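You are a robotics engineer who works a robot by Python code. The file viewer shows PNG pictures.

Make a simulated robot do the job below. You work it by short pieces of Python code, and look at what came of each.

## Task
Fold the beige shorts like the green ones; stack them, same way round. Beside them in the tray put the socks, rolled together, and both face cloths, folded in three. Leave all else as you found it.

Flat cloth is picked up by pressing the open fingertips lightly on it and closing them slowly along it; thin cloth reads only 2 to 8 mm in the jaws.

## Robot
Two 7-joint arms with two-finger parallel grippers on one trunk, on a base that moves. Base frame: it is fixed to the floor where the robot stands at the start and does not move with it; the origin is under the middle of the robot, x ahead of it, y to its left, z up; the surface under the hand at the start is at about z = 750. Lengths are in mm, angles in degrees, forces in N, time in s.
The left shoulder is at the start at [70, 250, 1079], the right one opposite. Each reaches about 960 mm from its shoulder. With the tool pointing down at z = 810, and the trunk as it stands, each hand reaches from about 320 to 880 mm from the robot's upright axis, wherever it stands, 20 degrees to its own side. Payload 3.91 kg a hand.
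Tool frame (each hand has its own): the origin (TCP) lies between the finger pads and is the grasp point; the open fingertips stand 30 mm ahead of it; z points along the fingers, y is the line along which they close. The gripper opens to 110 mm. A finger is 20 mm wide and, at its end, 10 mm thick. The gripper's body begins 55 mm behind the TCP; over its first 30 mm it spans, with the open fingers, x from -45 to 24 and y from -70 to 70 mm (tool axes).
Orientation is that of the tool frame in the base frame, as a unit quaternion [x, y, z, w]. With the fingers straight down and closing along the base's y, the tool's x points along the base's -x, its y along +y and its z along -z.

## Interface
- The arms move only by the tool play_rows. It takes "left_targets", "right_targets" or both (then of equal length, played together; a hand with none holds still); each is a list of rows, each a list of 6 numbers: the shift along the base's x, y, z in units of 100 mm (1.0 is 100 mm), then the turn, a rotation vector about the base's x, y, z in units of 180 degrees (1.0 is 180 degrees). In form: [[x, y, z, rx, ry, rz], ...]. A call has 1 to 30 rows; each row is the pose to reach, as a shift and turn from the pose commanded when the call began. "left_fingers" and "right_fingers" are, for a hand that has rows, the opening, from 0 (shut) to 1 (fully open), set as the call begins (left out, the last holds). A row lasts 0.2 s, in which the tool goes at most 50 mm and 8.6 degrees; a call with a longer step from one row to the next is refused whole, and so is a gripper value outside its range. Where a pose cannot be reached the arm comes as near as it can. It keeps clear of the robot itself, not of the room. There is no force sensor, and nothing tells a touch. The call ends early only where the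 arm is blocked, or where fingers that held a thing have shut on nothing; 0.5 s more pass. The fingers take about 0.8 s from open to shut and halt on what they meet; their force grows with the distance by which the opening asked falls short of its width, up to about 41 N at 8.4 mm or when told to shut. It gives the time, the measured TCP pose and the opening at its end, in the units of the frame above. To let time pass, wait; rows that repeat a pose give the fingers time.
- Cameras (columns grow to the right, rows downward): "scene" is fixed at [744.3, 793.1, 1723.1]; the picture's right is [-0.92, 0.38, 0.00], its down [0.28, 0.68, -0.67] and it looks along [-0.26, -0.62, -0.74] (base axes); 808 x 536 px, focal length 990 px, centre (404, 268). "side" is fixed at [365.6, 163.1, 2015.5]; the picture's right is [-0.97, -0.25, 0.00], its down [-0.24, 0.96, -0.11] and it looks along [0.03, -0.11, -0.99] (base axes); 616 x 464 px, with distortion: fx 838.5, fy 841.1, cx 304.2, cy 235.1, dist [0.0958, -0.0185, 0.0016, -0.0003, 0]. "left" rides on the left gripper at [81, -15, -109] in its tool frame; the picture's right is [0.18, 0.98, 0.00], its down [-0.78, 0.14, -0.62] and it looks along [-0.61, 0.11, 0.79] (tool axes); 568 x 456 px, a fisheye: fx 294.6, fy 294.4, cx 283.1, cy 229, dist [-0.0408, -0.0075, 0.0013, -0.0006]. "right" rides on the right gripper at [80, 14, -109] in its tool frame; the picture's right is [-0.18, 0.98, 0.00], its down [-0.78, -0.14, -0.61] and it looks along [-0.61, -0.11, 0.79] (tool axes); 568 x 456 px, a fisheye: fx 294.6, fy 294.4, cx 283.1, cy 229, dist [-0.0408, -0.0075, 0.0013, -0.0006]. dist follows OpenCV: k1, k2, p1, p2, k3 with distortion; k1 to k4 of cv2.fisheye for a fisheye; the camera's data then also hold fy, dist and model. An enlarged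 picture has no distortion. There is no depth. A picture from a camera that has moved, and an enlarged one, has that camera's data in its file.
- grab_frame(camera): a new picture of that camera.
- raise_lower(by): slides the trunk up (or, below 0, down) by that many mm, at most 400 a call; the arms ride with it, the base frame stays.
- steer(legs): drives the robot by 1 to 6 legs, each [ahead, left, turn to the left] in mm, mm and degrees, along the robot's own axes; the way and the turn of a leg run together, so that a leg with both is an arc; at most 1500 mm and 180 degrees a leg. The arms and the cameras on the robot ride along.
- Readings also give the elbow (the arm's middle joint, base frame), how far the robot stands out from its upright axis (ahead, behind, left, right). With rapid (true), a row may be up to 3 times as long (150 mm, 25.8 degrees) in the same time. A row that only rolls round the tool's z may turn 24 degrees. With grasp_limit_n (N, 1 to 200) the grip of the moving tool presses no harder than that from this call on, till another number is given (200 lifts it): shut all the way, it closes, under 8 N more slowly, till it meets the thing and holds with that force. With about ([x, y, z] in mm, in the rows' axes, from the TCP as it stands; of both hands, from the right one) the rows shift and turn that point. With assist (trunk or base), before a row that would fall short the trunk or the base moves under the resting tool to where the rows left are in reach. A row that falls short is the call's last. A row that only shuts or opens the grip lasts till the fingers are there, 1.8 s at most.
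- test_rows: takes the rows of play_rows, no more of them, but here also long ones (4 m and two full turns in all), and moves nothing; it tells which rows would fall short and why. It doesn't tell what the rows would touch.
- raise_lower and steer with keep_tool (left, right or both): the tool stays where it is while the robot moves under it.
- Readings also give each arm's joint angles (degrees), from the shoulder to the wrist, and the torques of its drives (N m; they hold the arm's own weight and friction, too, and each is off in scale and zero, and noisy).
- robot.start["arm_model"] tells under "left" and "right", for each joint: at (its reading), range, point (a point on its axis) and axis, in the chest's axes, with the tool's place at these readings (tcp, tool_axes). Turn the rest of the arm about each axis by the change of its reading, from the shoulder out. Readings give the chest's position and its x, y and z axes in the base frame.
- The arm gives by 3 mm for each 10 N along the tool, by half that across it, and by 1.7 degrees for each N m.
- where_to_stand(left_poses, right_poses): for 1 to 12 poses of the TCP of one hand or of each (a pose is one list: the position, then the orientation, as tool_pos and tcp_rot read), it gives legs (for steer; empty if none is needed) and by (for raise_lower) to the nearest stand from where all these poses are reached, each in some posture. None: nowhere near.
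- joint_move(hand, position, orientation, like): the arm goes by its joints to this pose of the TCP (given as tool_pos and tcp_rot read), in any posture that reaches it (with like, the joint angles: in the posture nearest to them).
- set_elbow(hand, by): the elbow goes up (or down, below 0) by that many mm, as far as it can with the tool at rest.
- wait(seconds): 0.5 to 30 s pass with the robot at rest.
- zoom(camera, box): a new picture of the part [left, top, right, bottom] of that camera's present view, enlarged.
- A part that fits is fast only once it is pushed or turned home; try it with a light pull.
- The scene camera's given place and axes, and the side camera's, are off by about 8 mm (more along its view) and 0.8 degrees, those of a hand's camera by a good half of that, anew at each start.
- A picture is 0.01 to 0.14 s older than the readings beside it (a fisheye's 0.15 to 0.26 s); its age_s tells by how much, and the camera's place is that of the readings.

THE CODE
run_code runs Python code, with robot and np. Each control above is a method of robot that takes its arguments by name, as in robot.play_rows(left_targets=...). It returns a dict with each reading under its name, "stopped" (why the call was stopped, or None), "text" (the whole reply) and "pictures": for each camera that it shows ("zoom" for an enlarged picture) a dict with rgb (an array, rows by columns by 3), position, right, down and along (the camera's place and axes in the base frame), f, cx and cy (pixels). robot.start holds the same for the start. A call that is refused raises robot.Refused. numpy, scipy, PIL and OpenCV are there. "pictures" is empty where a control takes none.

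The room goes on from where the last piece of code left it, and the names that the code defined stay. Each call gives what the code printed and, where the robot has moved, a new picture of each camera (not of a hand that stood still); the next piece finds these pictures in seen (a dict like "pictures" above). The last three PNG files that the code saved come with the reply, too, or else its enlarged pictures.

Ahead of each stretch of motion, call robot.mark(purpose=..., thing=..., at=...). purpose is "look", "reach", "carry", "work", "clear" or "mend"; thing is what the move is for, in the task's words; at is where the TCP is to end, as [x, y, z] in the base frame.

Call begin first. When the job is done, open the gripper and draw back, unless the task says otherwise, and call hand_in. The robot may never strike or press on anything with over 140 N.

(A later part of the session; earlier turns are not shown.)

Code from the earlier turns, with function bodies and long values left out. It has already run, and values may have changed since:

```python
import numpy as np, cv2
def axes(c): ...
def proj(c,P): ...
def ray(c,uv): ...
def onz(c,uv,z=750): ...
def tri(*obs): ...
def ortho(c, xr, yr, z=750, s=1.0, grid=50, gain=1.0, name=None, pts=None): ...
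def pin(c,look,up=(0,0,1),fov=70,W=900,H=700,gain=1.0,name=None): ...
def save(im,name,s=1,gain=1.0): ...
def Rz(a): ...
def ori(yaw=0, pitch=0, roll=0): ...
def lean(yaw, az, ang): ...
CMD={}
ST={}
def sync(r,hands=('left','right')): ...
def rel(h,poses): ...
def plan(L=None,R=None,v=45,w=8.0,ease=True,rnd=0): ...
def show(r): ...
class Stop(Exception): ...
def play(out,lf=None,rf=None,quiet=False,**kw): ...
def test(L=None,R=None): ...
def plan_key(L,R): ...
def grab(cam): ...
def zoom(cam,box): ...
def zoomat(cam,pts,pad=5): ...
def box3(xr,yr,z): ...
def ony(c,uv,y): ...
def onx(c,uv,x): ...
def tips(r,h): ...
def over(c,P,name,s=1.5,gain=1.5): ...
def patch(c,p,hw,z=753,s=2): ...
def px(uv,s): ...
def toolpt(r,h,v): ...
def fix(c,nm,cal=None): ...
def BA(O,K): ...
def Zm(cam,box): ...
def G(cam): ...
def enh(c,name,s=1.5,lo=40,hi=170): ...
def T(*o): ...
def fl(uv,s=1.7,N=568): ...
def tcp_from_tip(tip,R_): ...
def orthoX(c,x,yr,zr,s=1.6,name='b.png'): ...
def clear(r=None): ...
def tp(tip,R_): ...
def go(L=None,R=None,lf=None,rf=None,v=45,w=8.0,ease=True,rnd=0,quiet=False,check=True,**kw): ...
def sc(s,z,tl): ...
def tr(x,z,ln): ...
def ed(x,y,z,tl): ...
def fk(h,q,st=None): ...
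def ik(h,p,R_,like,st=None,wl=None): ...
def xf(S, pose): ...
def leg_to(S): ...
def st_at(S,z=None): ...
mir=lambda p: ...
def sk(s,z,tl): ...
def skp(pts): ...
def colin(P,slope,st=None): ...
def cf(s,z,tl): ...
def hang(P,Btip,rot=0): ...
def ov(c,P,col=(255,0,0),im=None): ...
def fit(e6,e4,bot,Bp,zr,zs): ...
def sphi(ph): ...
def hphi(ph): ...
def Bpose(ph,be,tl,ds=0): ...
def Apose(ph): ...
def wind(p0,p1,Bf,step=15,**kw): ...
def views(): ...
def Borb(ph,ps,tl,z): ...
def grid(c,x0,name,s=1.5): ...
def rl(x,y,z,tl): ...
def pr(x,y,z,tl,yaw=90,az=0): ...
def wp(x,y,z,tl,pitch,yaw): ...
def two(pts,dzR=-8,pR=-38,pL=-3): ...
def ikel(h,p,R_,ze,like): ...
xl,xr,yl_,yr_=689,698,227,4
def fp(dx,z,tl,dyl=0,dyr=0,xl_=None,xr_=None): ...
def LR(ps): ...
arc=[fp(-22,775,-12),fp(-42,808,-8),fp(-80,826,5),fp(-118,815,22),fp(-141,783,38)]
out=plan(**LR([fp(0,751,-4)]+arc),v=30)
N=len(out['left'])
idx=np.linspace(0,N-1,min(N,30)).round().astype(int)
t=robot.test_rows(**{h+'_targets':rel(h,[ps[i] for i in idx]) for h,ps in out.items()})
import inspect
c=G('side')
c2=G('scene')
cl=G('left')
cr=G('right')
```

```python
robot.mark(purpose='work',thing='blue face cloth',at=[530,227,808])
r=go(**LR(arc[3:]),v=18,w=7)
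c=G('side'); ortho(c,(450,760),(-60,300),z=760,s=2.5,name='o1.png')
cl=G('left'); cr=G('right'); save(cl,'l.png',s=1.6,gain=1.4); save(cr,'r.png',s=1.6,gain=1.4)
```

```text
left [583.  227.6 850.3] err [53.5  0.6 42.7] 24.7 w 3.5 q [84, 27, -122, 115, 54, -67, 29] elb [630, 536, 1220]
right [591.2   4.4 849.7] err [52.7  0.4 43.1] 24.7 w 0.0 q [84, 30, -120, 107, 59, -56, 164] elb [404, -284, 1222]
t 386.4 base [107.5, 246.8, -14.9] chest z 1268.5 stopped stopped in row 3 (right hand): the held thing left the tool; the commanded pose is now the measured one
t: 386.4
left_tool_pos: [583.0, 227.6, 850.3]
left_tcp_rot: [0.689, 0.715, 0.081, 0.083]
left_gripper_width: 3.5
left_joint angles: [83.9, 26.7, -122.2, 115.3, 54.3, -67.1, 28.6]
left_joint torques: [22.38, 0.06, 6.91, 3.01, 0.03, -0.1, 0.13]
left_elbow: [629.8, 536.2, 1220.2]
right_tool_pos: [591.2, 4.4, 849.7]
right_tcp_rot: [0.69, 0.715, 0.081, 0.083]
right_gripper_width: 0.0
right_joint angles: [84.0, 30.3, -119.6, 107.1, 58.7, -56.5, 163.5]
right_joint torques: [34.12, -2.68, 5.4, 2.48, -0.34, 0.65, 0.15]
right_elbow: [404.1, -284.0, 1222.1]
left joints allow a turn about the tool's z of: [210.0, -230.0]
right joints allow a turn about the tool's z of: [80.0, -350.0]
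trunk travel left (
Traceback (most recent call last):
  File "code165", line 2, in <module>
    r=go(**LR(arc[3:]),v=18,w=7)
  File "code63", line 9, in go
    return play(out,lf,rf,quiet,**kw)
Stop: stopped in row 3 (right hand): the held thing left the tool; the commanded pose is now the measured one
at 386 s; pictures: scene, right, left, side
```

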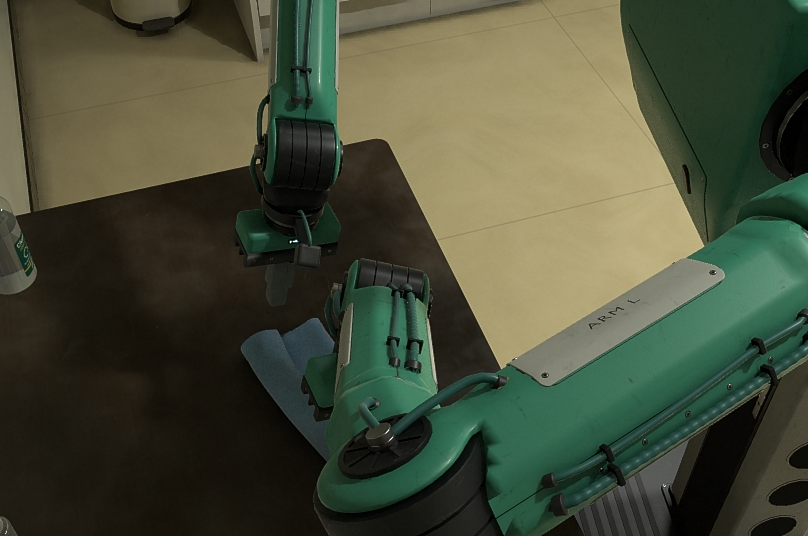

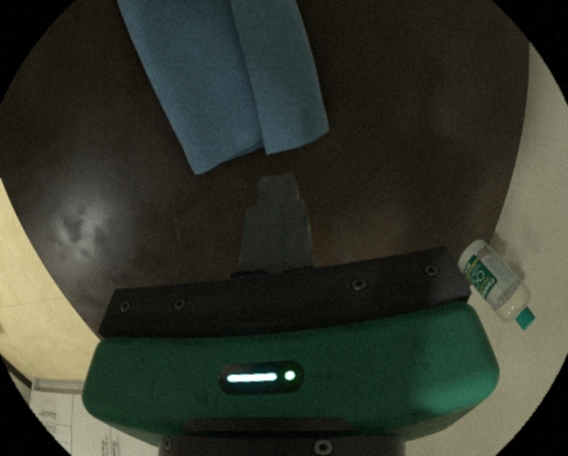

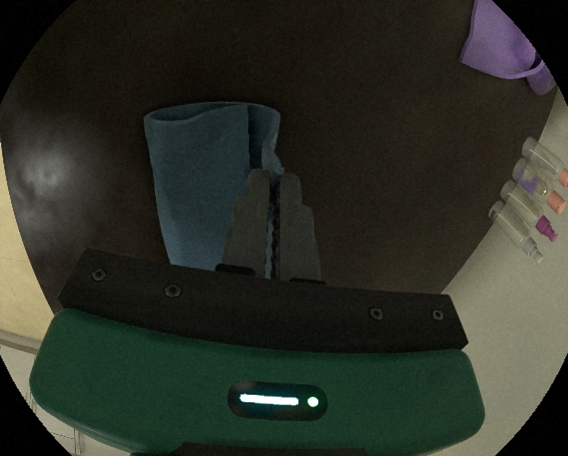

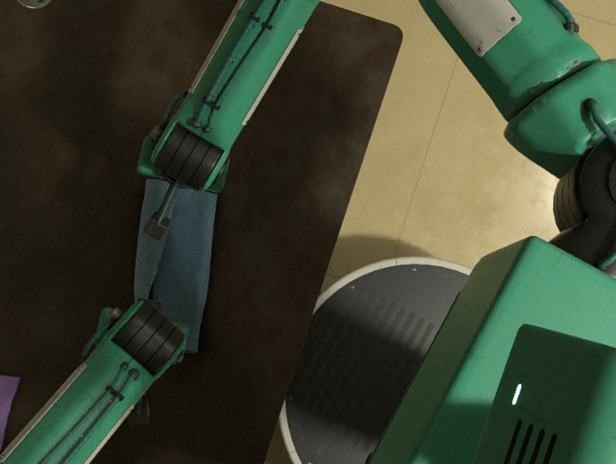

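```python
c=G('side'); ortho(c,(480,720),(-60,300),z=760,s=2.5,name='o1.png',gain=1.3)
cr=G('right'); ortho(cr,(480,720),(-60,200),z=762,s=3,name='o2.png',gain=1.3)
zs=fix(zoomat('scene',box3((520,700),(-20,160),760)),'scene'); save(zs,'zs.png',gain=1.5)
print(CMD)
```

```text
{'left': (array([583. , 227.6, 850.3]), Rotation.from_matrix(array([[-0.03619786,  0.97241134,  0.23044719],
                            [ 0.99931959,  0.03685426,  0.00145688],
                            [-0.00707627,  0.23034313, -0.97308374]]))), 'right': (array([591.2,   4.4, 849.7]), Rotation.from_matrix(array([[-0.03477005,  0.97250031,  0.23029152],
                            [ 0.99937149,  0.03542555,  0.001289  ],
                            [-0.00690465,  0.2301916 , -0.97312083]])))}
at 387 s; pictures: o1.png, o2.png, zs.png
```

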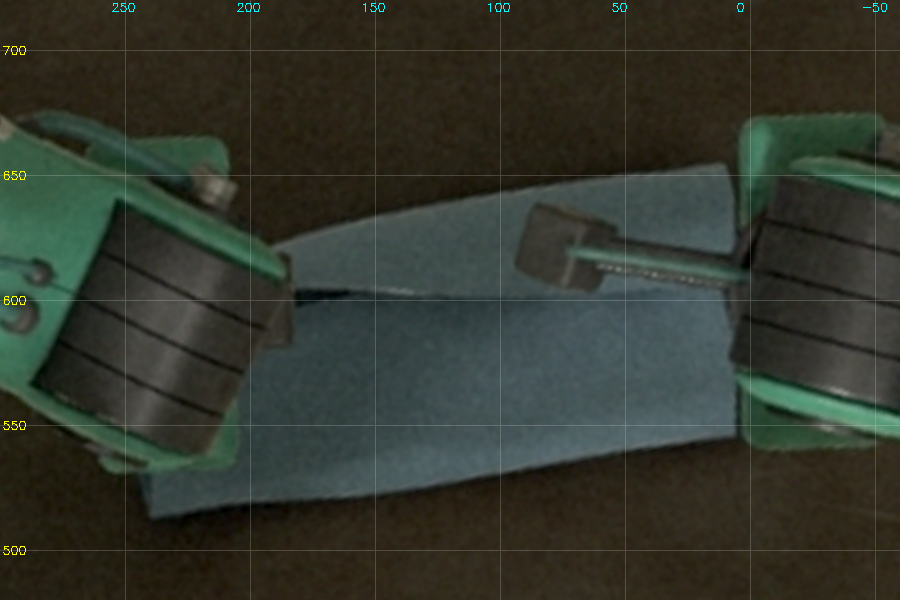

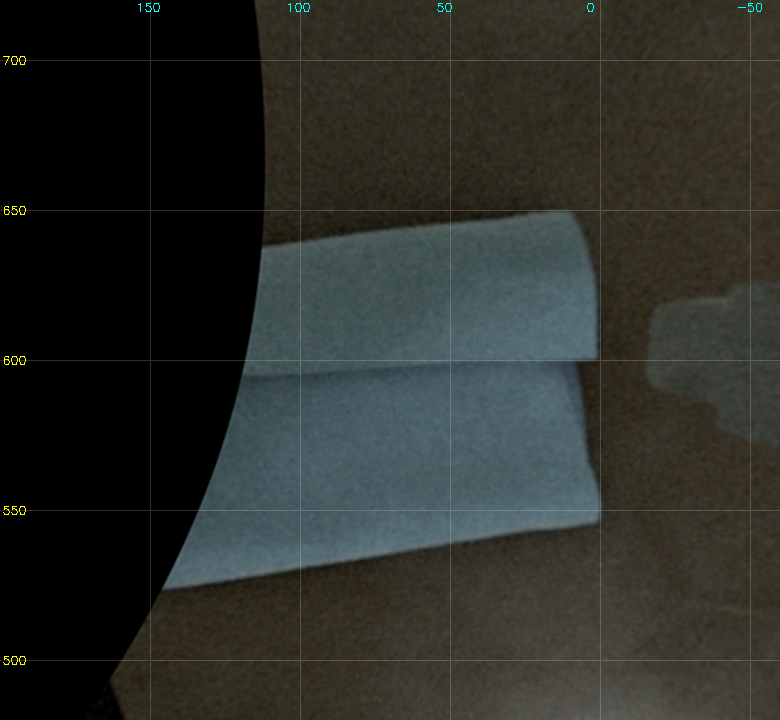

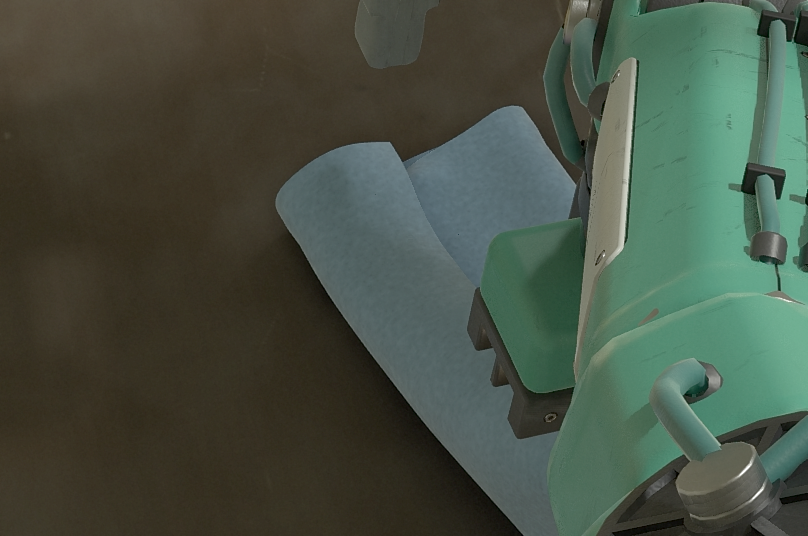

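```python
zr=fix(zoomat('right',box3((535,665),(-15,60),762)),'right'); save(zr,'zr.png',gain=1.5)
zd=fix(zoomat('side',box3((520,680),(-20,120),762)),'side'); save(zd,'zd.png',gain=1.5)
print(zr['rgb'].shape, zs['rgb'].shape, zd['rgb'].shape)
```

```text
(568, 568, 3) (536, 808, 3) (462, 616, 3)
at 387 s; pictures: zr.png, zd.png
```

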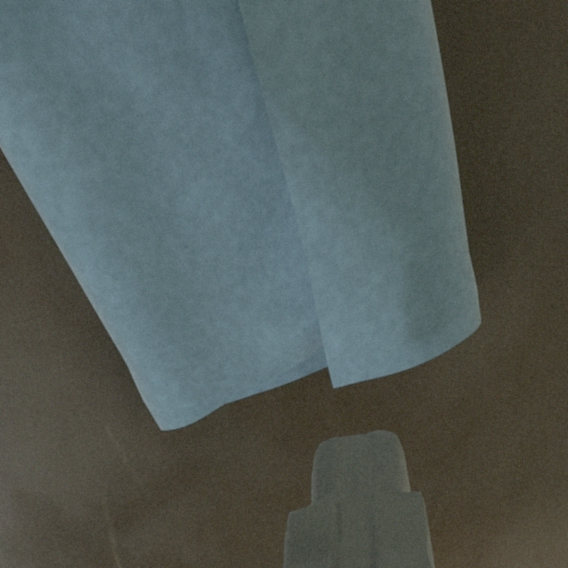

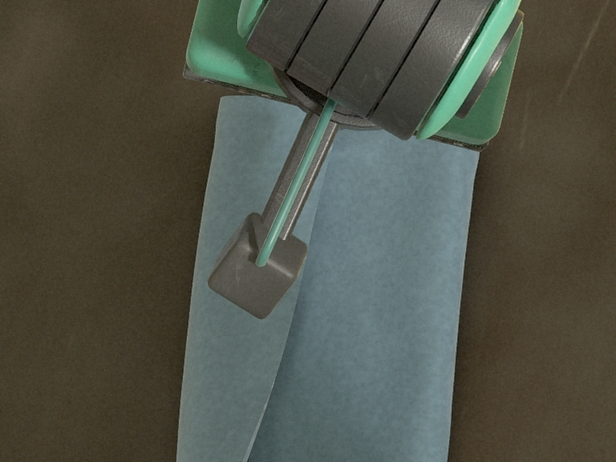

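```python
print(tri((zr,(334,387)),(zs,(389,143))))
print(tri((zr,(162,430)),(zs,(521,108))))
# side edge of flap: sample curves
def ray(c,uv):
    d=np.array(c['along'])+(uv[0]-c['cx'])/c['f']*np.array(c['right'])+(uv[1]-c['cy'])/c['f']*np.array(c['down']); return np.array(c['position']),d/np.linalg.norm(d)
def curve_tri(c1,P1,c2,P2):
    P2=np.array(P2,float); t=np.linspace(0,len(P2)-1,200); Q=np.c_[np.interp(t,range(len(P2)),P2[:,0]),np.interp(t,range(len(P2)),P2[:,1])]
    for p in P1:
        o1,d1=ray(c1,p); best=None
        for q in Q:
            o2,d2=ray(c2,q); n=np.cross(d1,d2); e=abs((o2-o1)@n)/np.linalg.norm(n)
            if best is None or e<best[0]:
                s=np.linalg.lstsq(np.c_[d1,-d2],o2-o1,rcond=None)[0]; best=(e,o1+s[0]*d1)
        print(p,np.round(best[1],1),round(best[0],1))
curve_tri(zr,[(334,387),(370,379),(410,367),(445,350),(470,333),(481,320)],zs,[(389,143),(360,143),(335,149),(310,161),(290,177),(278,193),(276,203)])
```

```text
(array([ 6.02539522e+02, -3.51923366e-01,  7.60444229e+02]), [1.2, 1.2])
(array([547.20539992,  -2.82223624, 755.06004691]), [1.4, 1.4])
(334, 387) [601.6   0.  759.6] 2.4
(370, 379) [611.4   4.8 770.9] 0.1
(410, 367) [622.4   8.6 778.1] 0.0
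(445, 350) [631.8  13.1 782.7] 0.0
(470, 333) [637.6  18.4 788. ] 0.1
(481, 320) [638.8  23.4 793.7] 0.0
at 387 s; pictures: none, as the robot has not moved
```

```python
cl=G('left'); ortho(cl,(480,680),(130,300),z=757,s=4,name='o2.png',gain=1.5)
zl=fix(zoomat('left',box3((500,640),(200,265),770)),'left'); save(zl,'zl.png',gain=1.6,s=1.5)
```

```text
at 387 s; pictures: o2.png, zl.png
```

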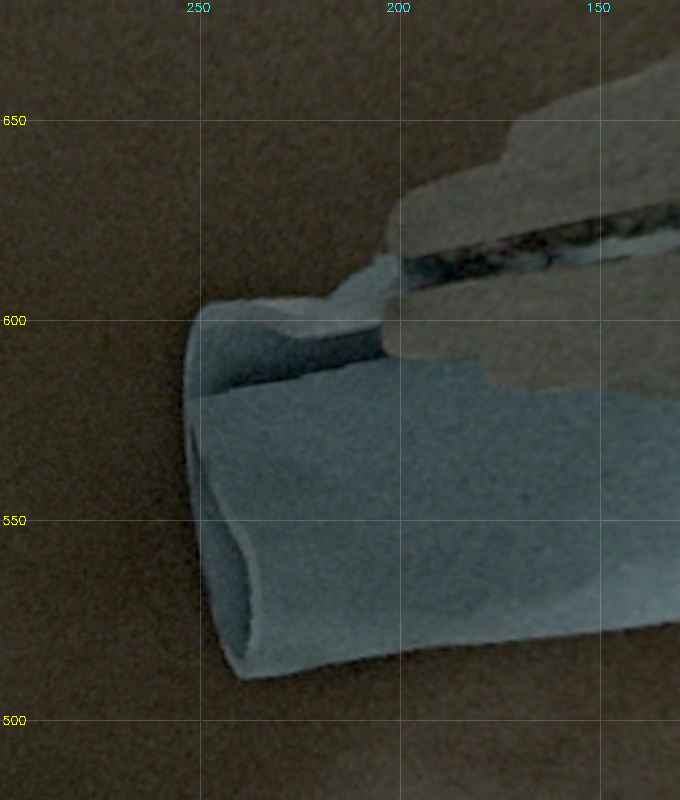

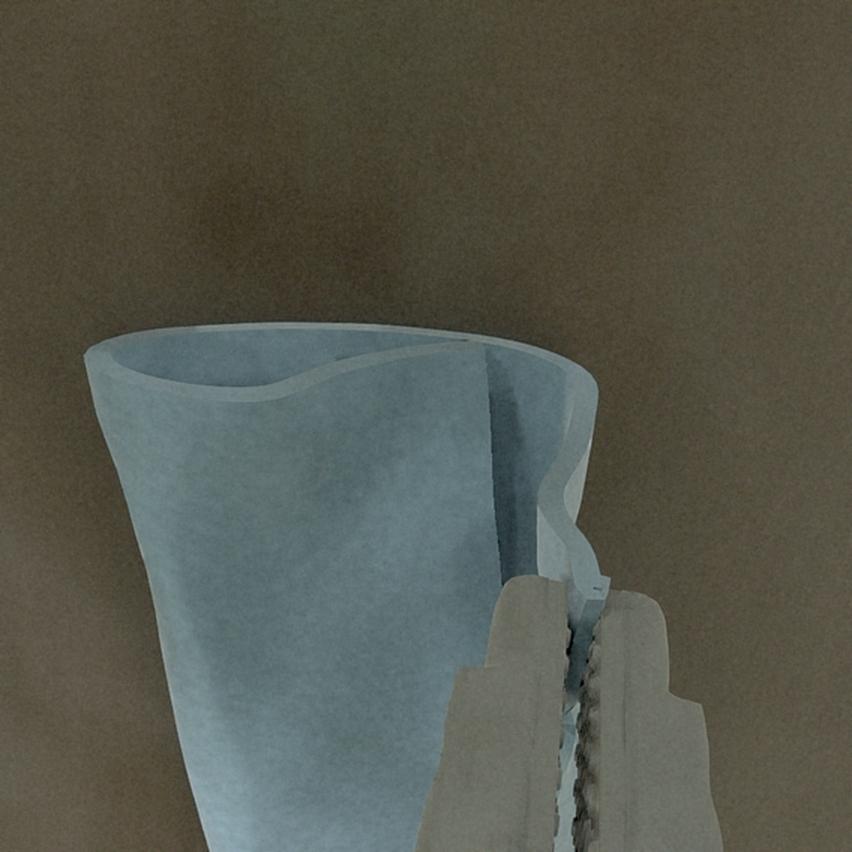

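```python
robot.mark(purpose='work',thing='blue face cloth',at=[516,234,805])
r=go(L=[wp(562,232,808,24,0,-86),wp(535,235,781,38,0,-85)],v=14,w=6,rnd=10)
c=G('side'); ortho(c,(480,720),(-60,300),z=760,s=2.5,name='o1.png',gain=1.3)
cr=G('right'); ortho(cr,(480,720),(-60,200),z=762,s=3,name='o2.png',gain=1.3)
zl=fix(zoomat('left',box3((490,620),(200,265),770)),'left'); save(zl,'zl.png',gain=1.6,s=1.5)
```

```text
left [515.8 234.2 804.6] err [-0.7 -0.8 -0. ] 0.3 w 3.5 q [69, 19, -128, 120, 20, -93, 53] elb [610, 489, 1122]
right [590.9   3.9 849.8] err [-0.3 -0.5  0.1] 0.1 w 0.0 q [84, 30, -120, 107, 59, -56, 163] elb [404, -284, 1222]
t 388.4 base [107.5, 246.8, -14.9] chest z 1269.1 stopped None
at 388 s; pictures: scene, left, side, o1.png, o2.png, zl.png
```

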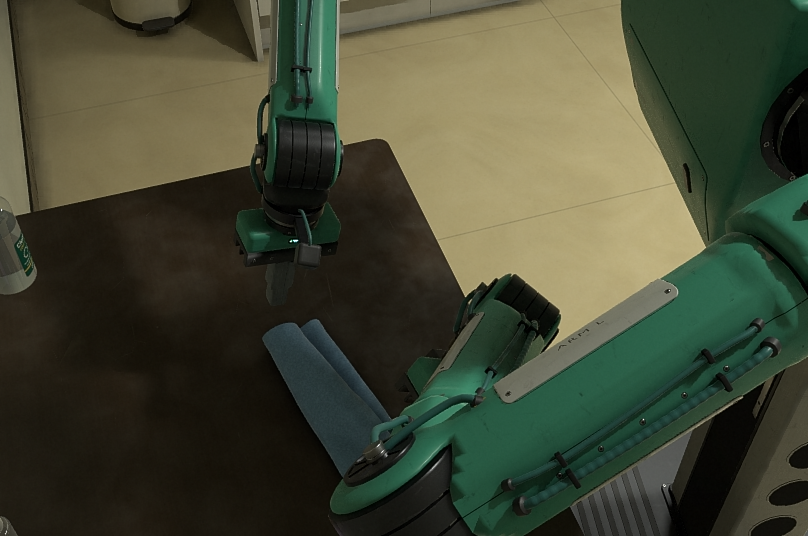

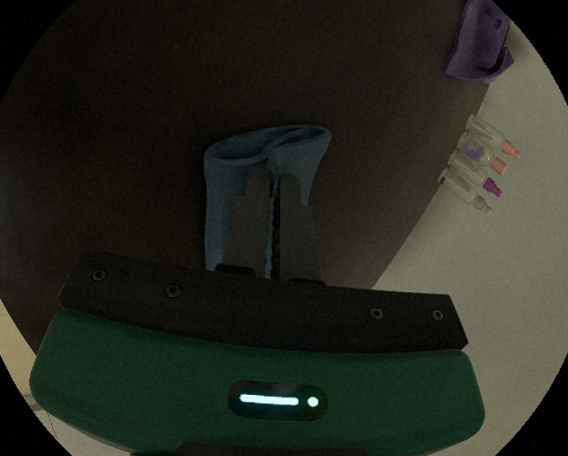

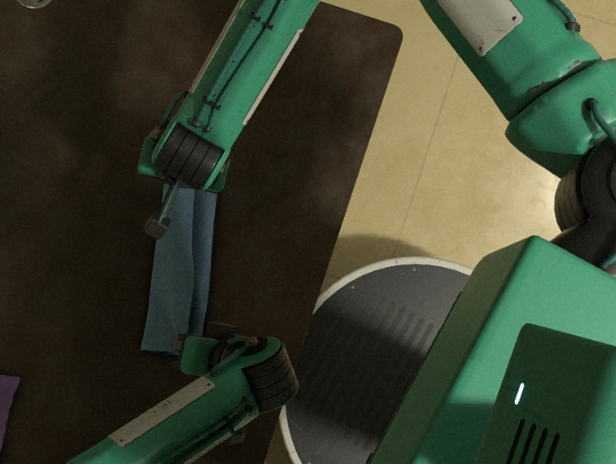

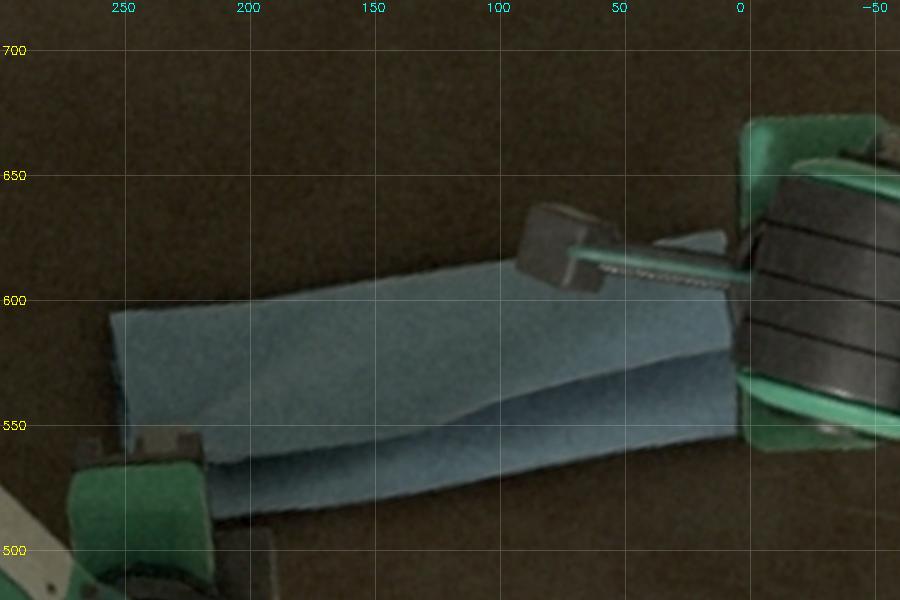

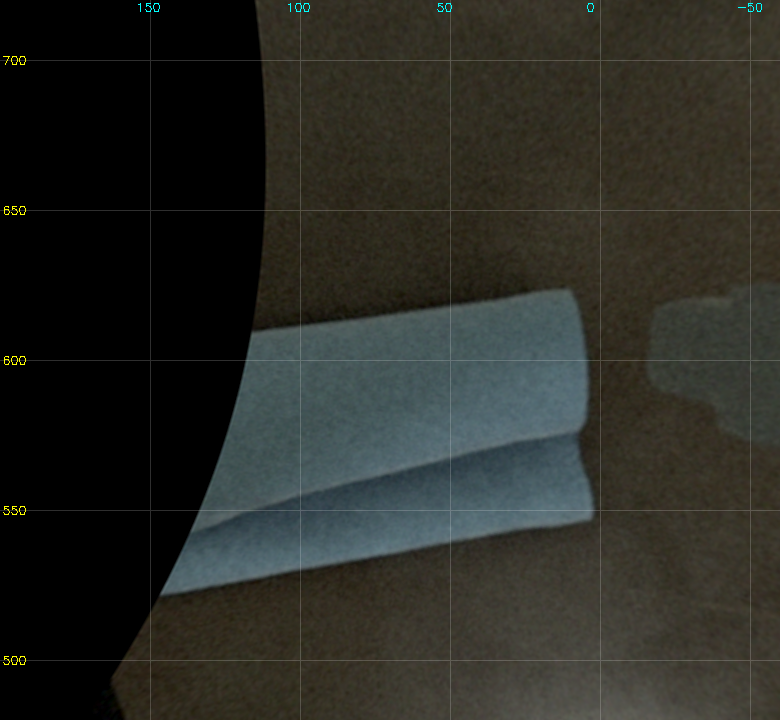

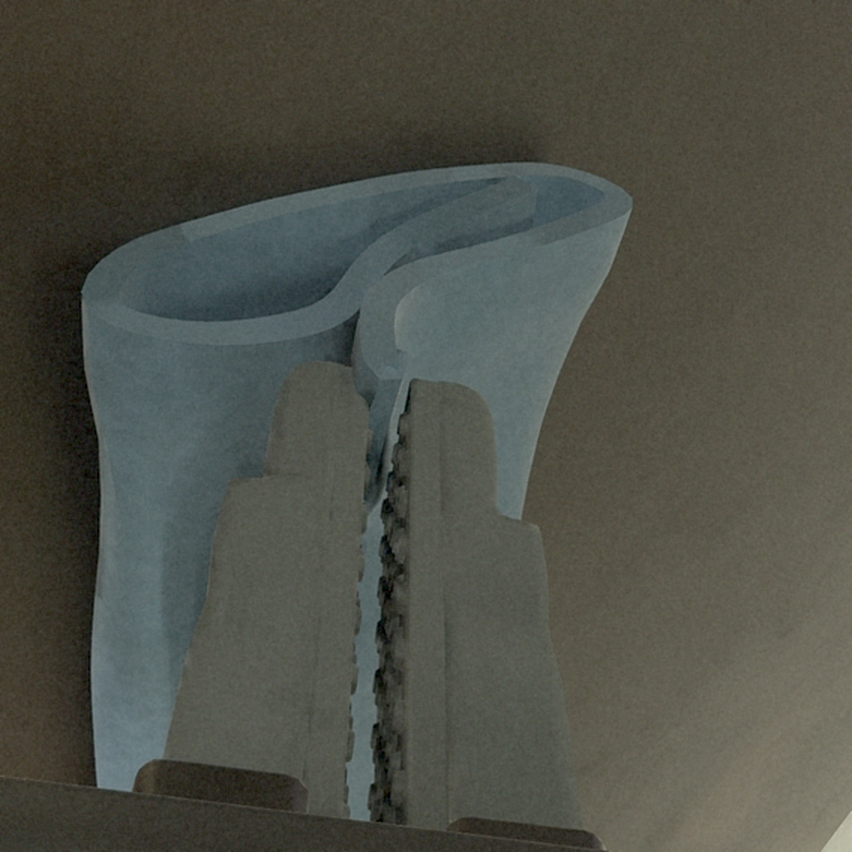

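```python
zs=fix(zoomat('scene',box3((520,660),(-20,120),765)),'scene'); save(zs,'zs.png',gain=1.5)
zr=fix(zoomat('right',box3((535,640),(-15,60),765)),'right'); save(zr,'zr.png',gain=1.5,s=1.3)
zd=fix(zoomat('side',box3((500,640),(-10,260),762)),'side'); save(zd,'zd.png',gain=1.5,s=1.5)
```

```text
at 388 s; pictures: zs.png, zr.png, zd.png
```

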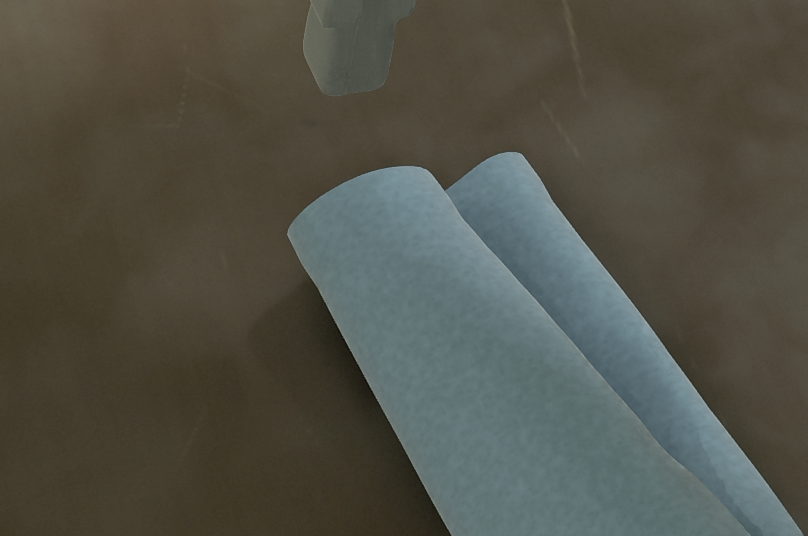

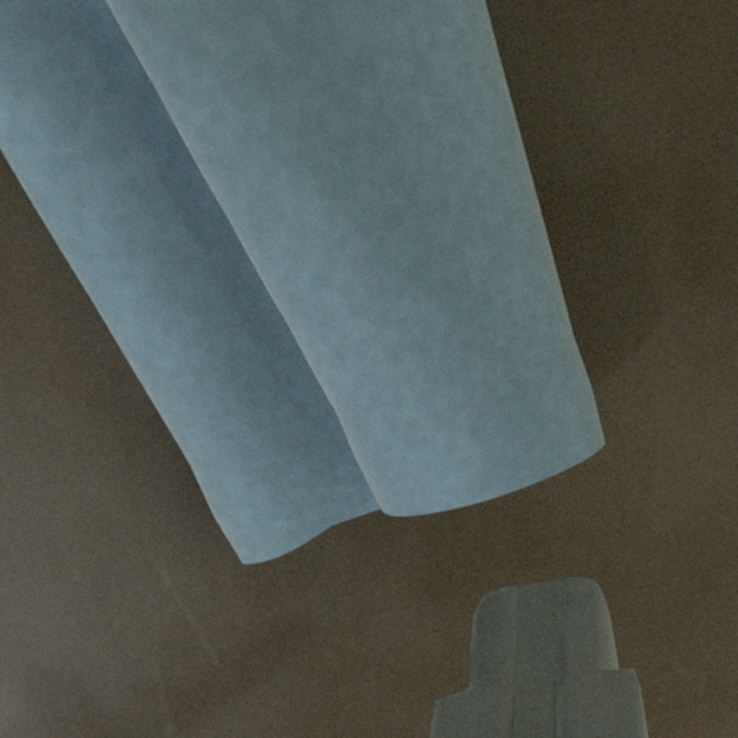

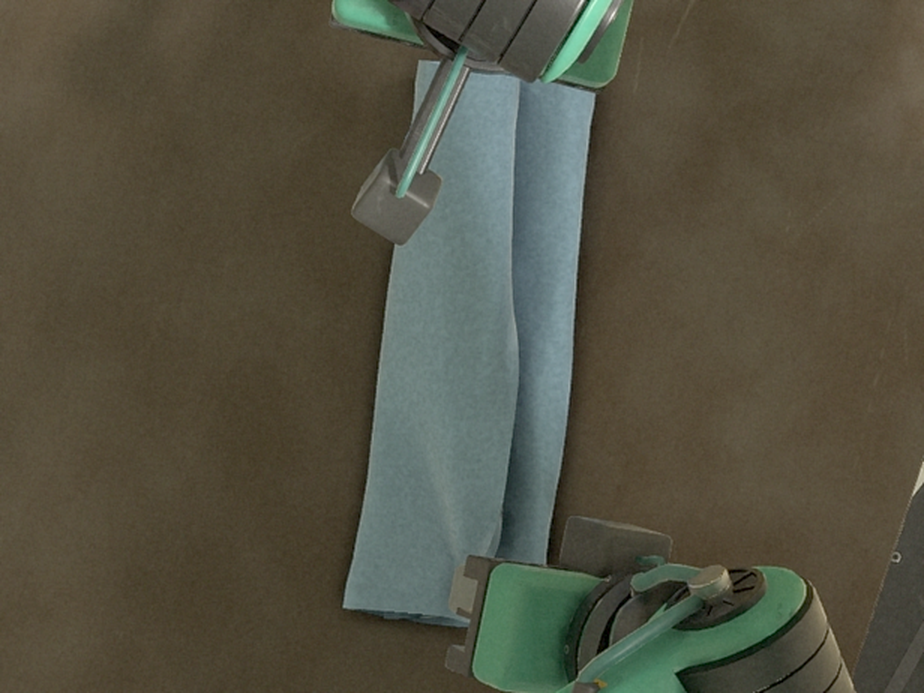

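```python
Rm=lean(8,98,55); print(np.round(Rm.as_matrix(),2))
pre=tp((603,-22,788),Rm)
print(pre[0])
mid=tp((602,-20,815),lean(-40,80,28))
t=test(R=[mid,pre]); print(t if t is not None else '')
```

```text
[[-0.99 -0.08 -0.11]
 [-0.14  0.57  0.81]
 [-0.    0.82 -0.57]]
[606.4201179  -46.33540339 805.20729309]
every row is in reach
{'stopped': None, 'text': 'every row is in reach', 'every row is in reach': '', 'pictures': {}}
at 388 s; pictures: scene, side
```

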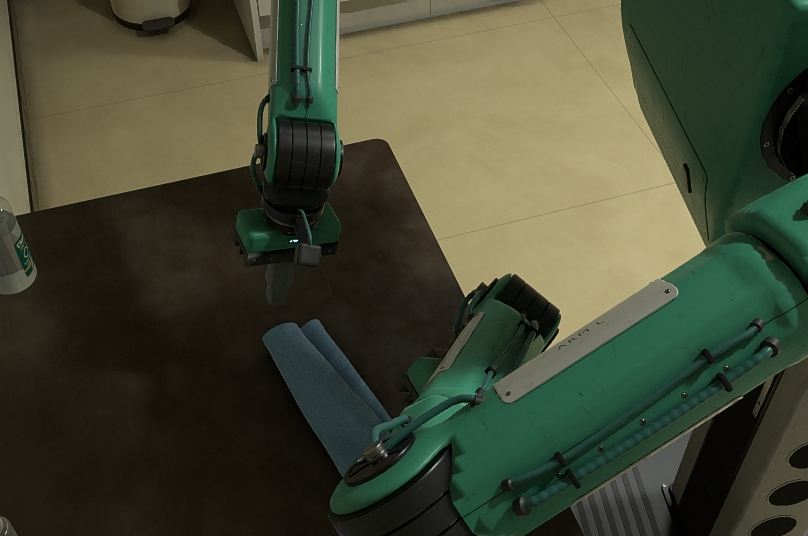

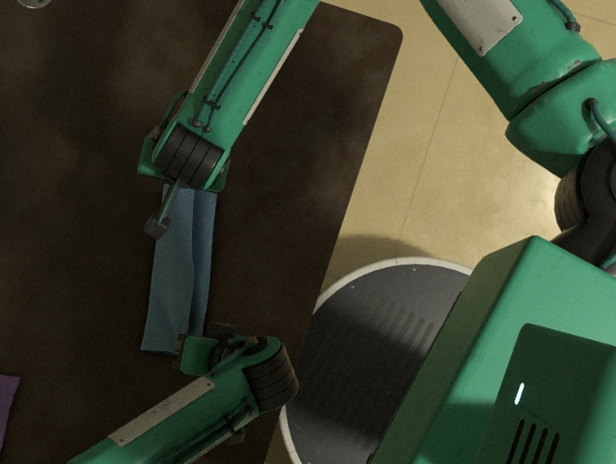

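```python
robot.mark(purpose='mend',thing='blue face cloth',at=[606,-46,805])
r=go(R=[mid,pre],rf=0.2,v=40,w=8,rnd=15)
zr=fix(zoomat('right',box3((535,640),(-15,40),770)),'right'); save(zr,'zr.png',gain=1.5,s=1.5)
zd=fix(zoomat('side',box3((520,660),(-50,80),770)),'side'); save(zd,'zd.png',gain=1.5,s=1.3)
zs=fix(zoomat('scene',box3((520,660),(-40,100),770)),'scene'); save(zs,'zs.png',gain=1.5)
```

```text
left [516.1 234.1 804.7] err [-0.4 -0.9  0.1] 0.4 w 3.5 q [69, 19, -128, 120, 20, -93, 53] elb [611, 489, 1122]
right [605.3 -47.2 805.3] err [-1.1 -0.9  0.1] 0.3 w 22.0 q [56, 38, -88, 71, 132, -64, -15] elb [314, -309, 1086]
t 391.8 base [107.5, 246.8, -14.9] chest z 1268.1 stopped None
at 392 s; pictures: scene, right, side, zr.png, zd.png, zs.png
```

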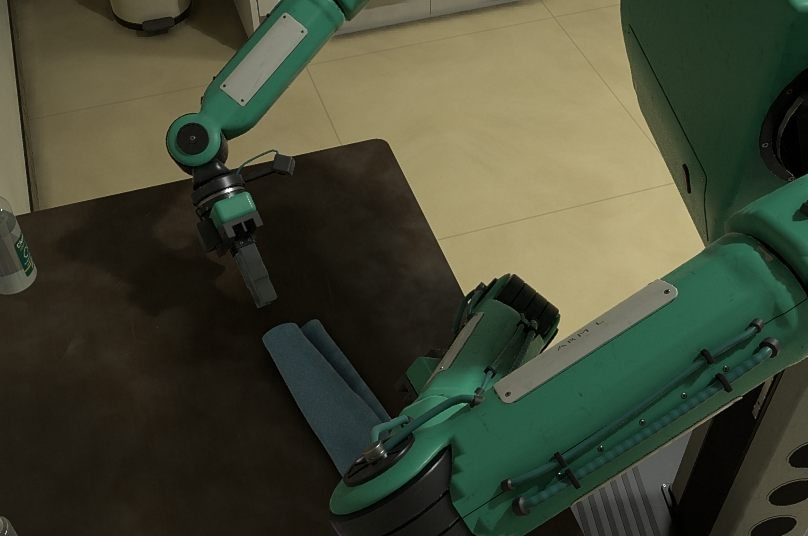

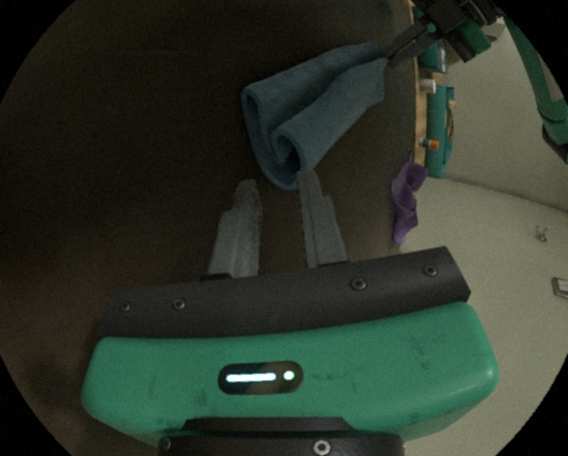

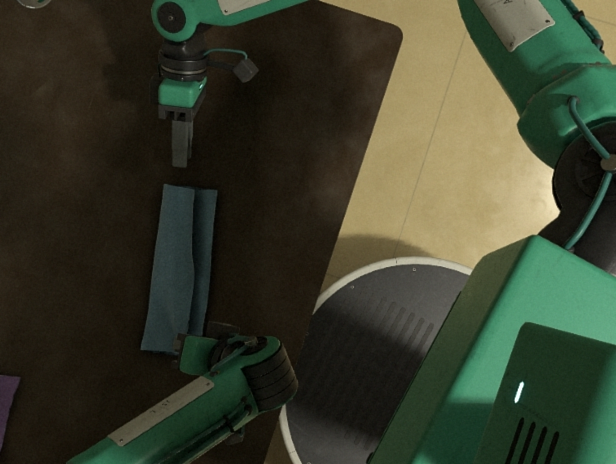

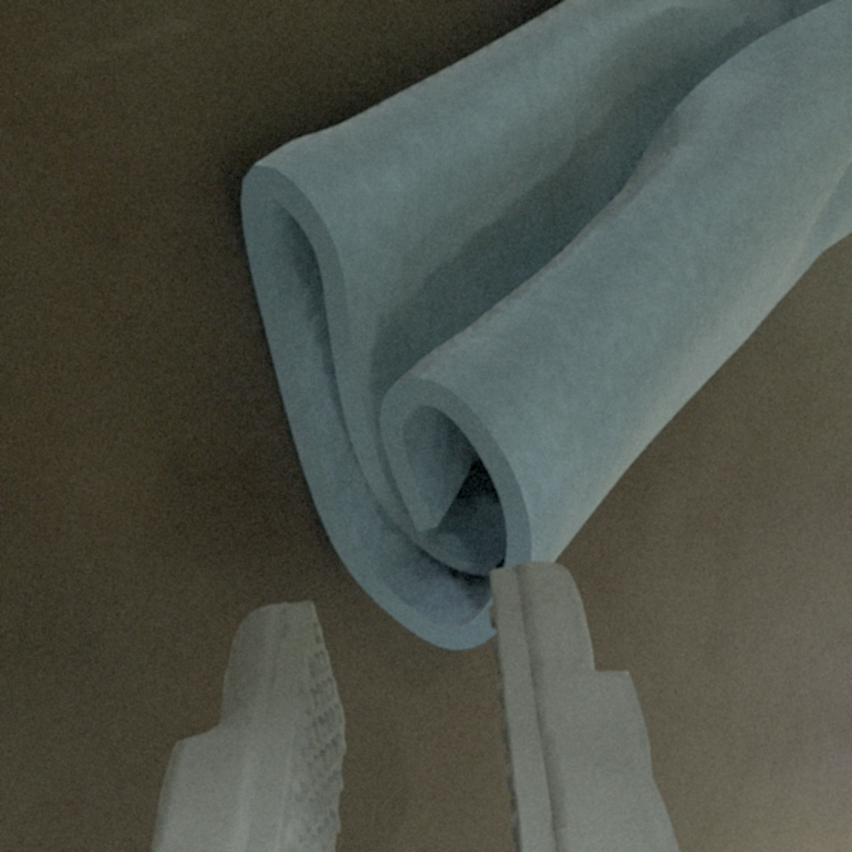

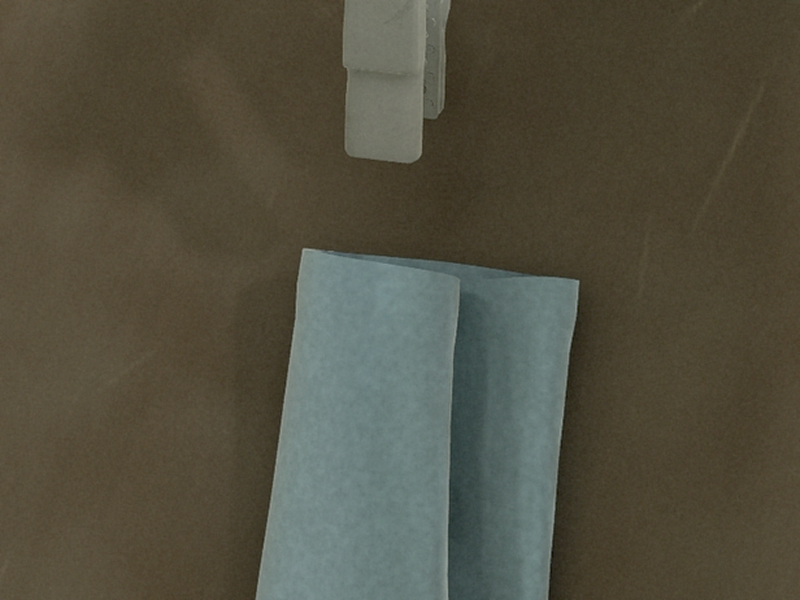

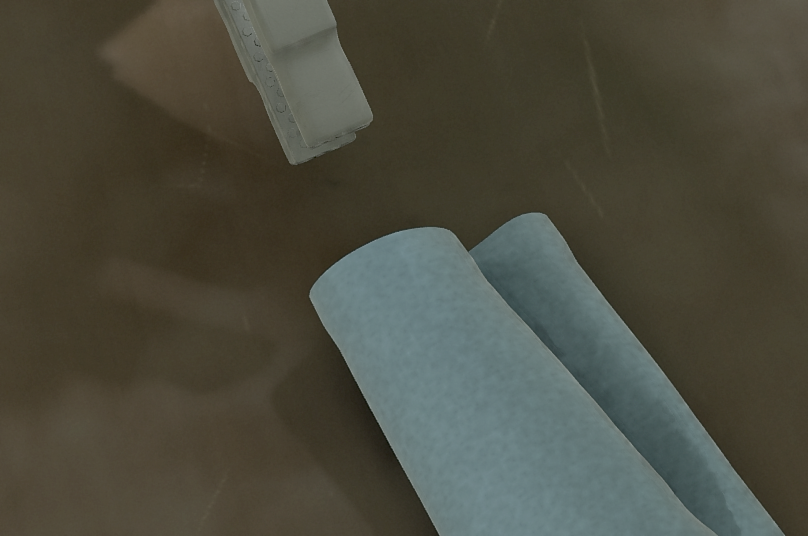

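```python
def planeview(c,O,U,V,ur,vr,s=8,name='pv.png',gain=1.5,grid=10):
    O,U,V=map(lambda a:np.array(a,float),(O,U,V))
    us=np.arange(ur[0],ur[1],1/s); vs=np.arange(vr[1],vr[0],-1/s)
    uu,vv=np.meshgrid(us,vs); P=O+uu[...,None]*U+vv[...,None]*V
    q=proj(c,P.reshape(-1,3)).reshape(len(vs),len(us),2).astype(np.float32)
    im=cv2.remap(c['rgb'],q[...,0],q[...,1],cv2.INTER_CUBIC)
    im=(255*(im/255.)**(1/gain)).astype(np.uint8).copy()
    for u in range(int(np.ceil(ur[0]/grid)*grid),int(ur[1]),grid):
        x=int((u-ur[0])*s); cv2.line(im,(x,0),(x,im.shape[0]),(120,120,120),1); cv2.putText(im,str(u),(x+2,12),0,0.4,(0,255,255),1)
    for v in range(int(np.ceil(vr[0]/grid)*grid),int(vr[1]),grid):
        y=int((vr[1]-v)*s); cv2.line(im,(0,y),(im.shape[1],y),(120,120,120),1); cv2.putText(im,str(v),(2,y-2),0,0.4,(255,255,0),1)
    from PIL import Image; Image.fromarray(im).save(name)
ortho(zd,(530,650),(-40,60),z=775,s=6,grid=10,name='o1.png',gain=1.4)
planeview(zr,(0,2-0.08*546,0),(1,0.08,0),(0,0,1),(530,650),(740,810),s=8)
```

```text
at 392 s; pictures: o1.png, pv.png
```

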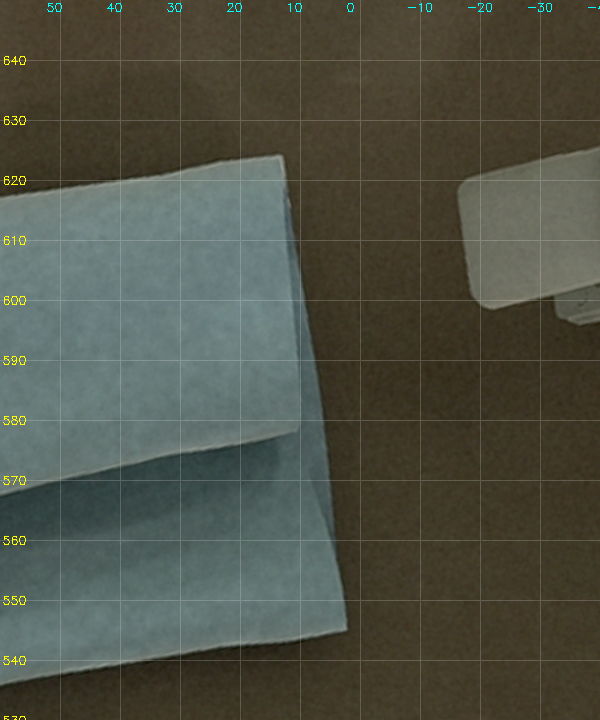

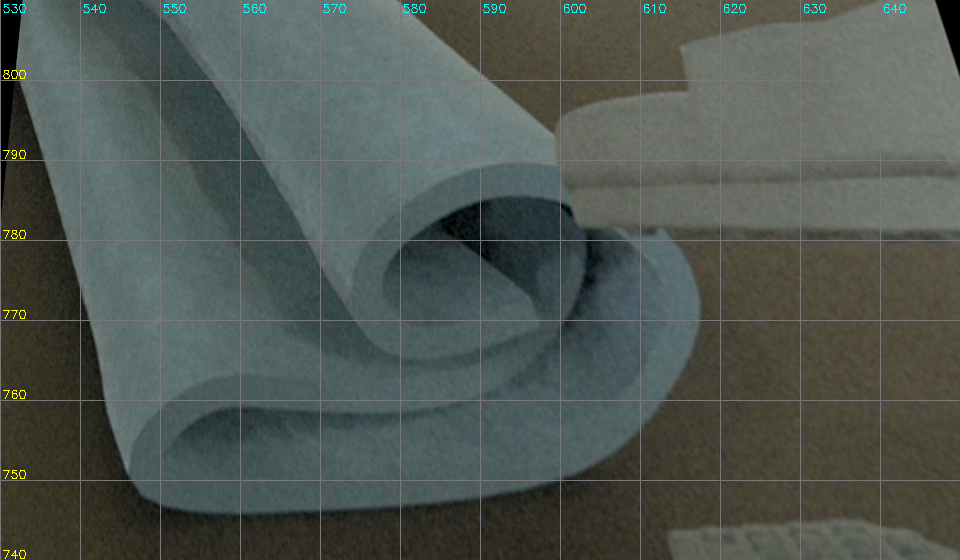

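```python
robot.mark(purpose='mend',thing='blue face cloth',at=[593,8,802])
r=go(R=[tp((594,0,785.5),Rm),tp((590,32,785),Rm)],v=14,rnd=5)
zr=fix(zoomat('right',box3((540,635),(0,30),772)),'right'); save(zr,'zr.png',gain=1.5,s=1.5)
zd=fix(zoomat('side',box3((520,660),(-30,100),770)),'side'); save(zd,'zd.png',gain=1.5,s=1.3)
```

```text
left [516.1 234.3 804.7] err [-0.4 -0.7  0.1] 0.4 w 3.5 q [69, 19, -128, 120, 20, -93, 53] elb [611, 489, 1122]
right [592.9   7.5 802.5] err [-0.5 -0.2  0.3] 0.2 w 22.0 q [55, 37, -90, 77, 129, -57, -10] elb [319, -301, 1081]
t 393.4 base [107.5, 246.8, -14.9] chest z 1268.6 stopped None
at 393 s; pictures: scene, right, side, zr.png, zd.png
```

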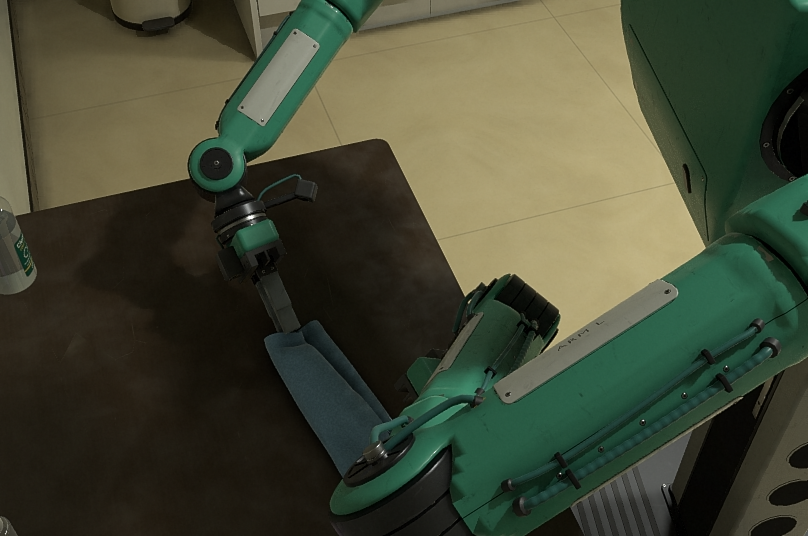

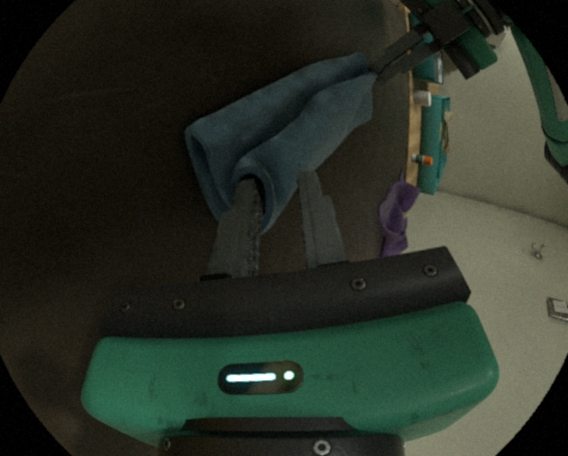

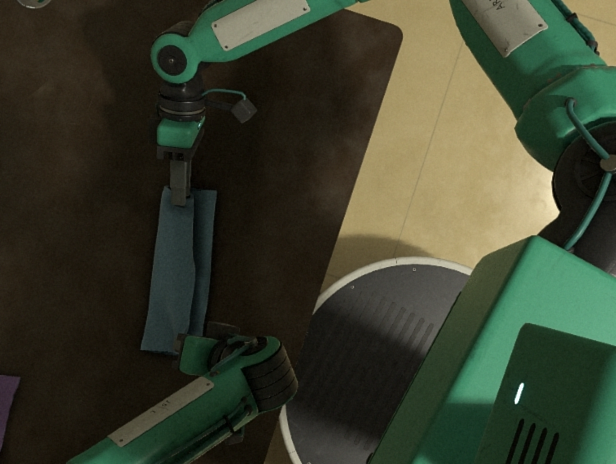

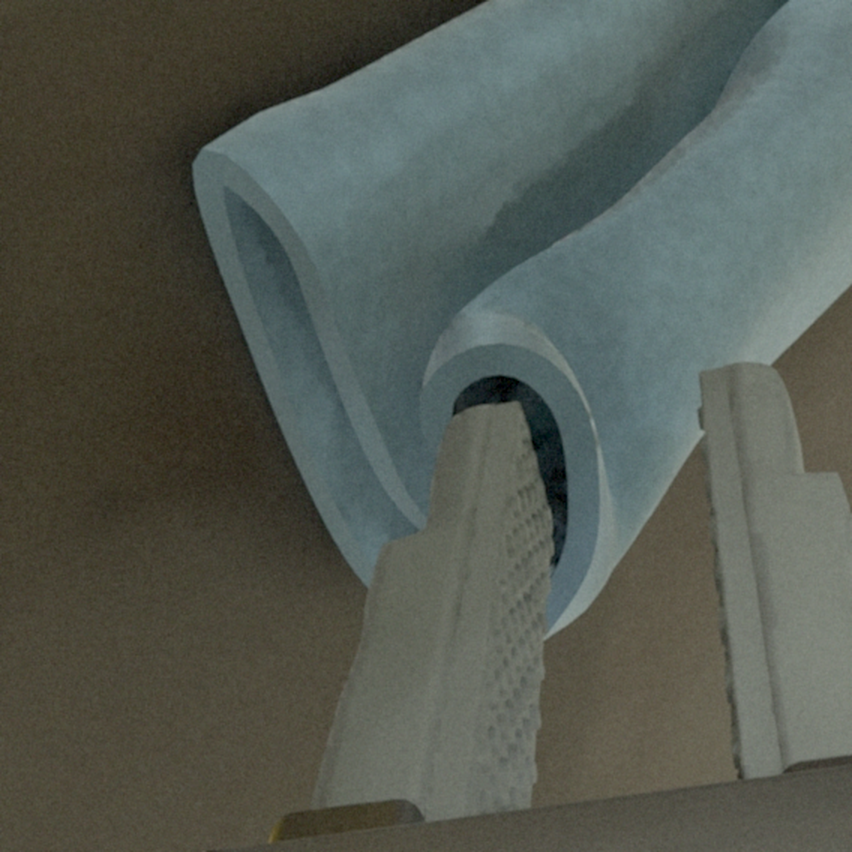

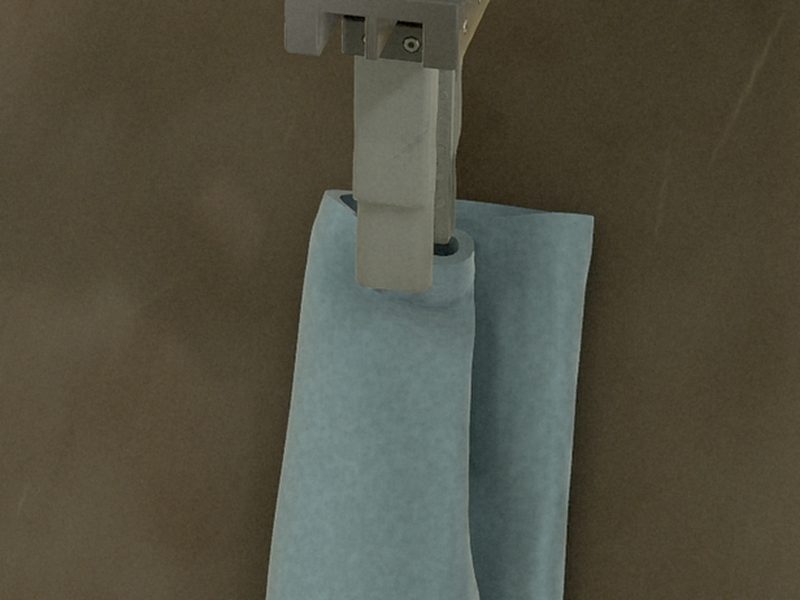

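```python
p=tp((590,35,783),Rm)
r=play({'right':[tp((590,33,784),Rm),tp((590,34,783),Rm),p,p]},rf=0)
zr=fix(zoomat('right',box3((540,635),(0,30),772)),'right'); save(zr,'zr.png',gain=1.5,s=1.5)
zd=fix(zoomat('side',box3((520,660),(-30,100),770)),'side'); save(zd,'zd.png',gain=1.5,s=1.3)
```

```text
left [516.1 234.3 804.7] err [-0.4 -0.7  0.1] 0.4 w 3.5 q [69, 19, -128, 120, 20, -93, 53] elb [610, 489, 1122]
right [592.6  10.4 800.1] err [-0.8 -0.3 -0.1] 0.1 w 2.1 q [55, 37, -90, 77, 129, -57, -10] elb [320, -299, 1078]
t 394.4 base [107.5, 246.8, -14.9] chest z 1268.6 stopped None
at 394 s; pictures: scene, right, side, zr.png, zd.png
```

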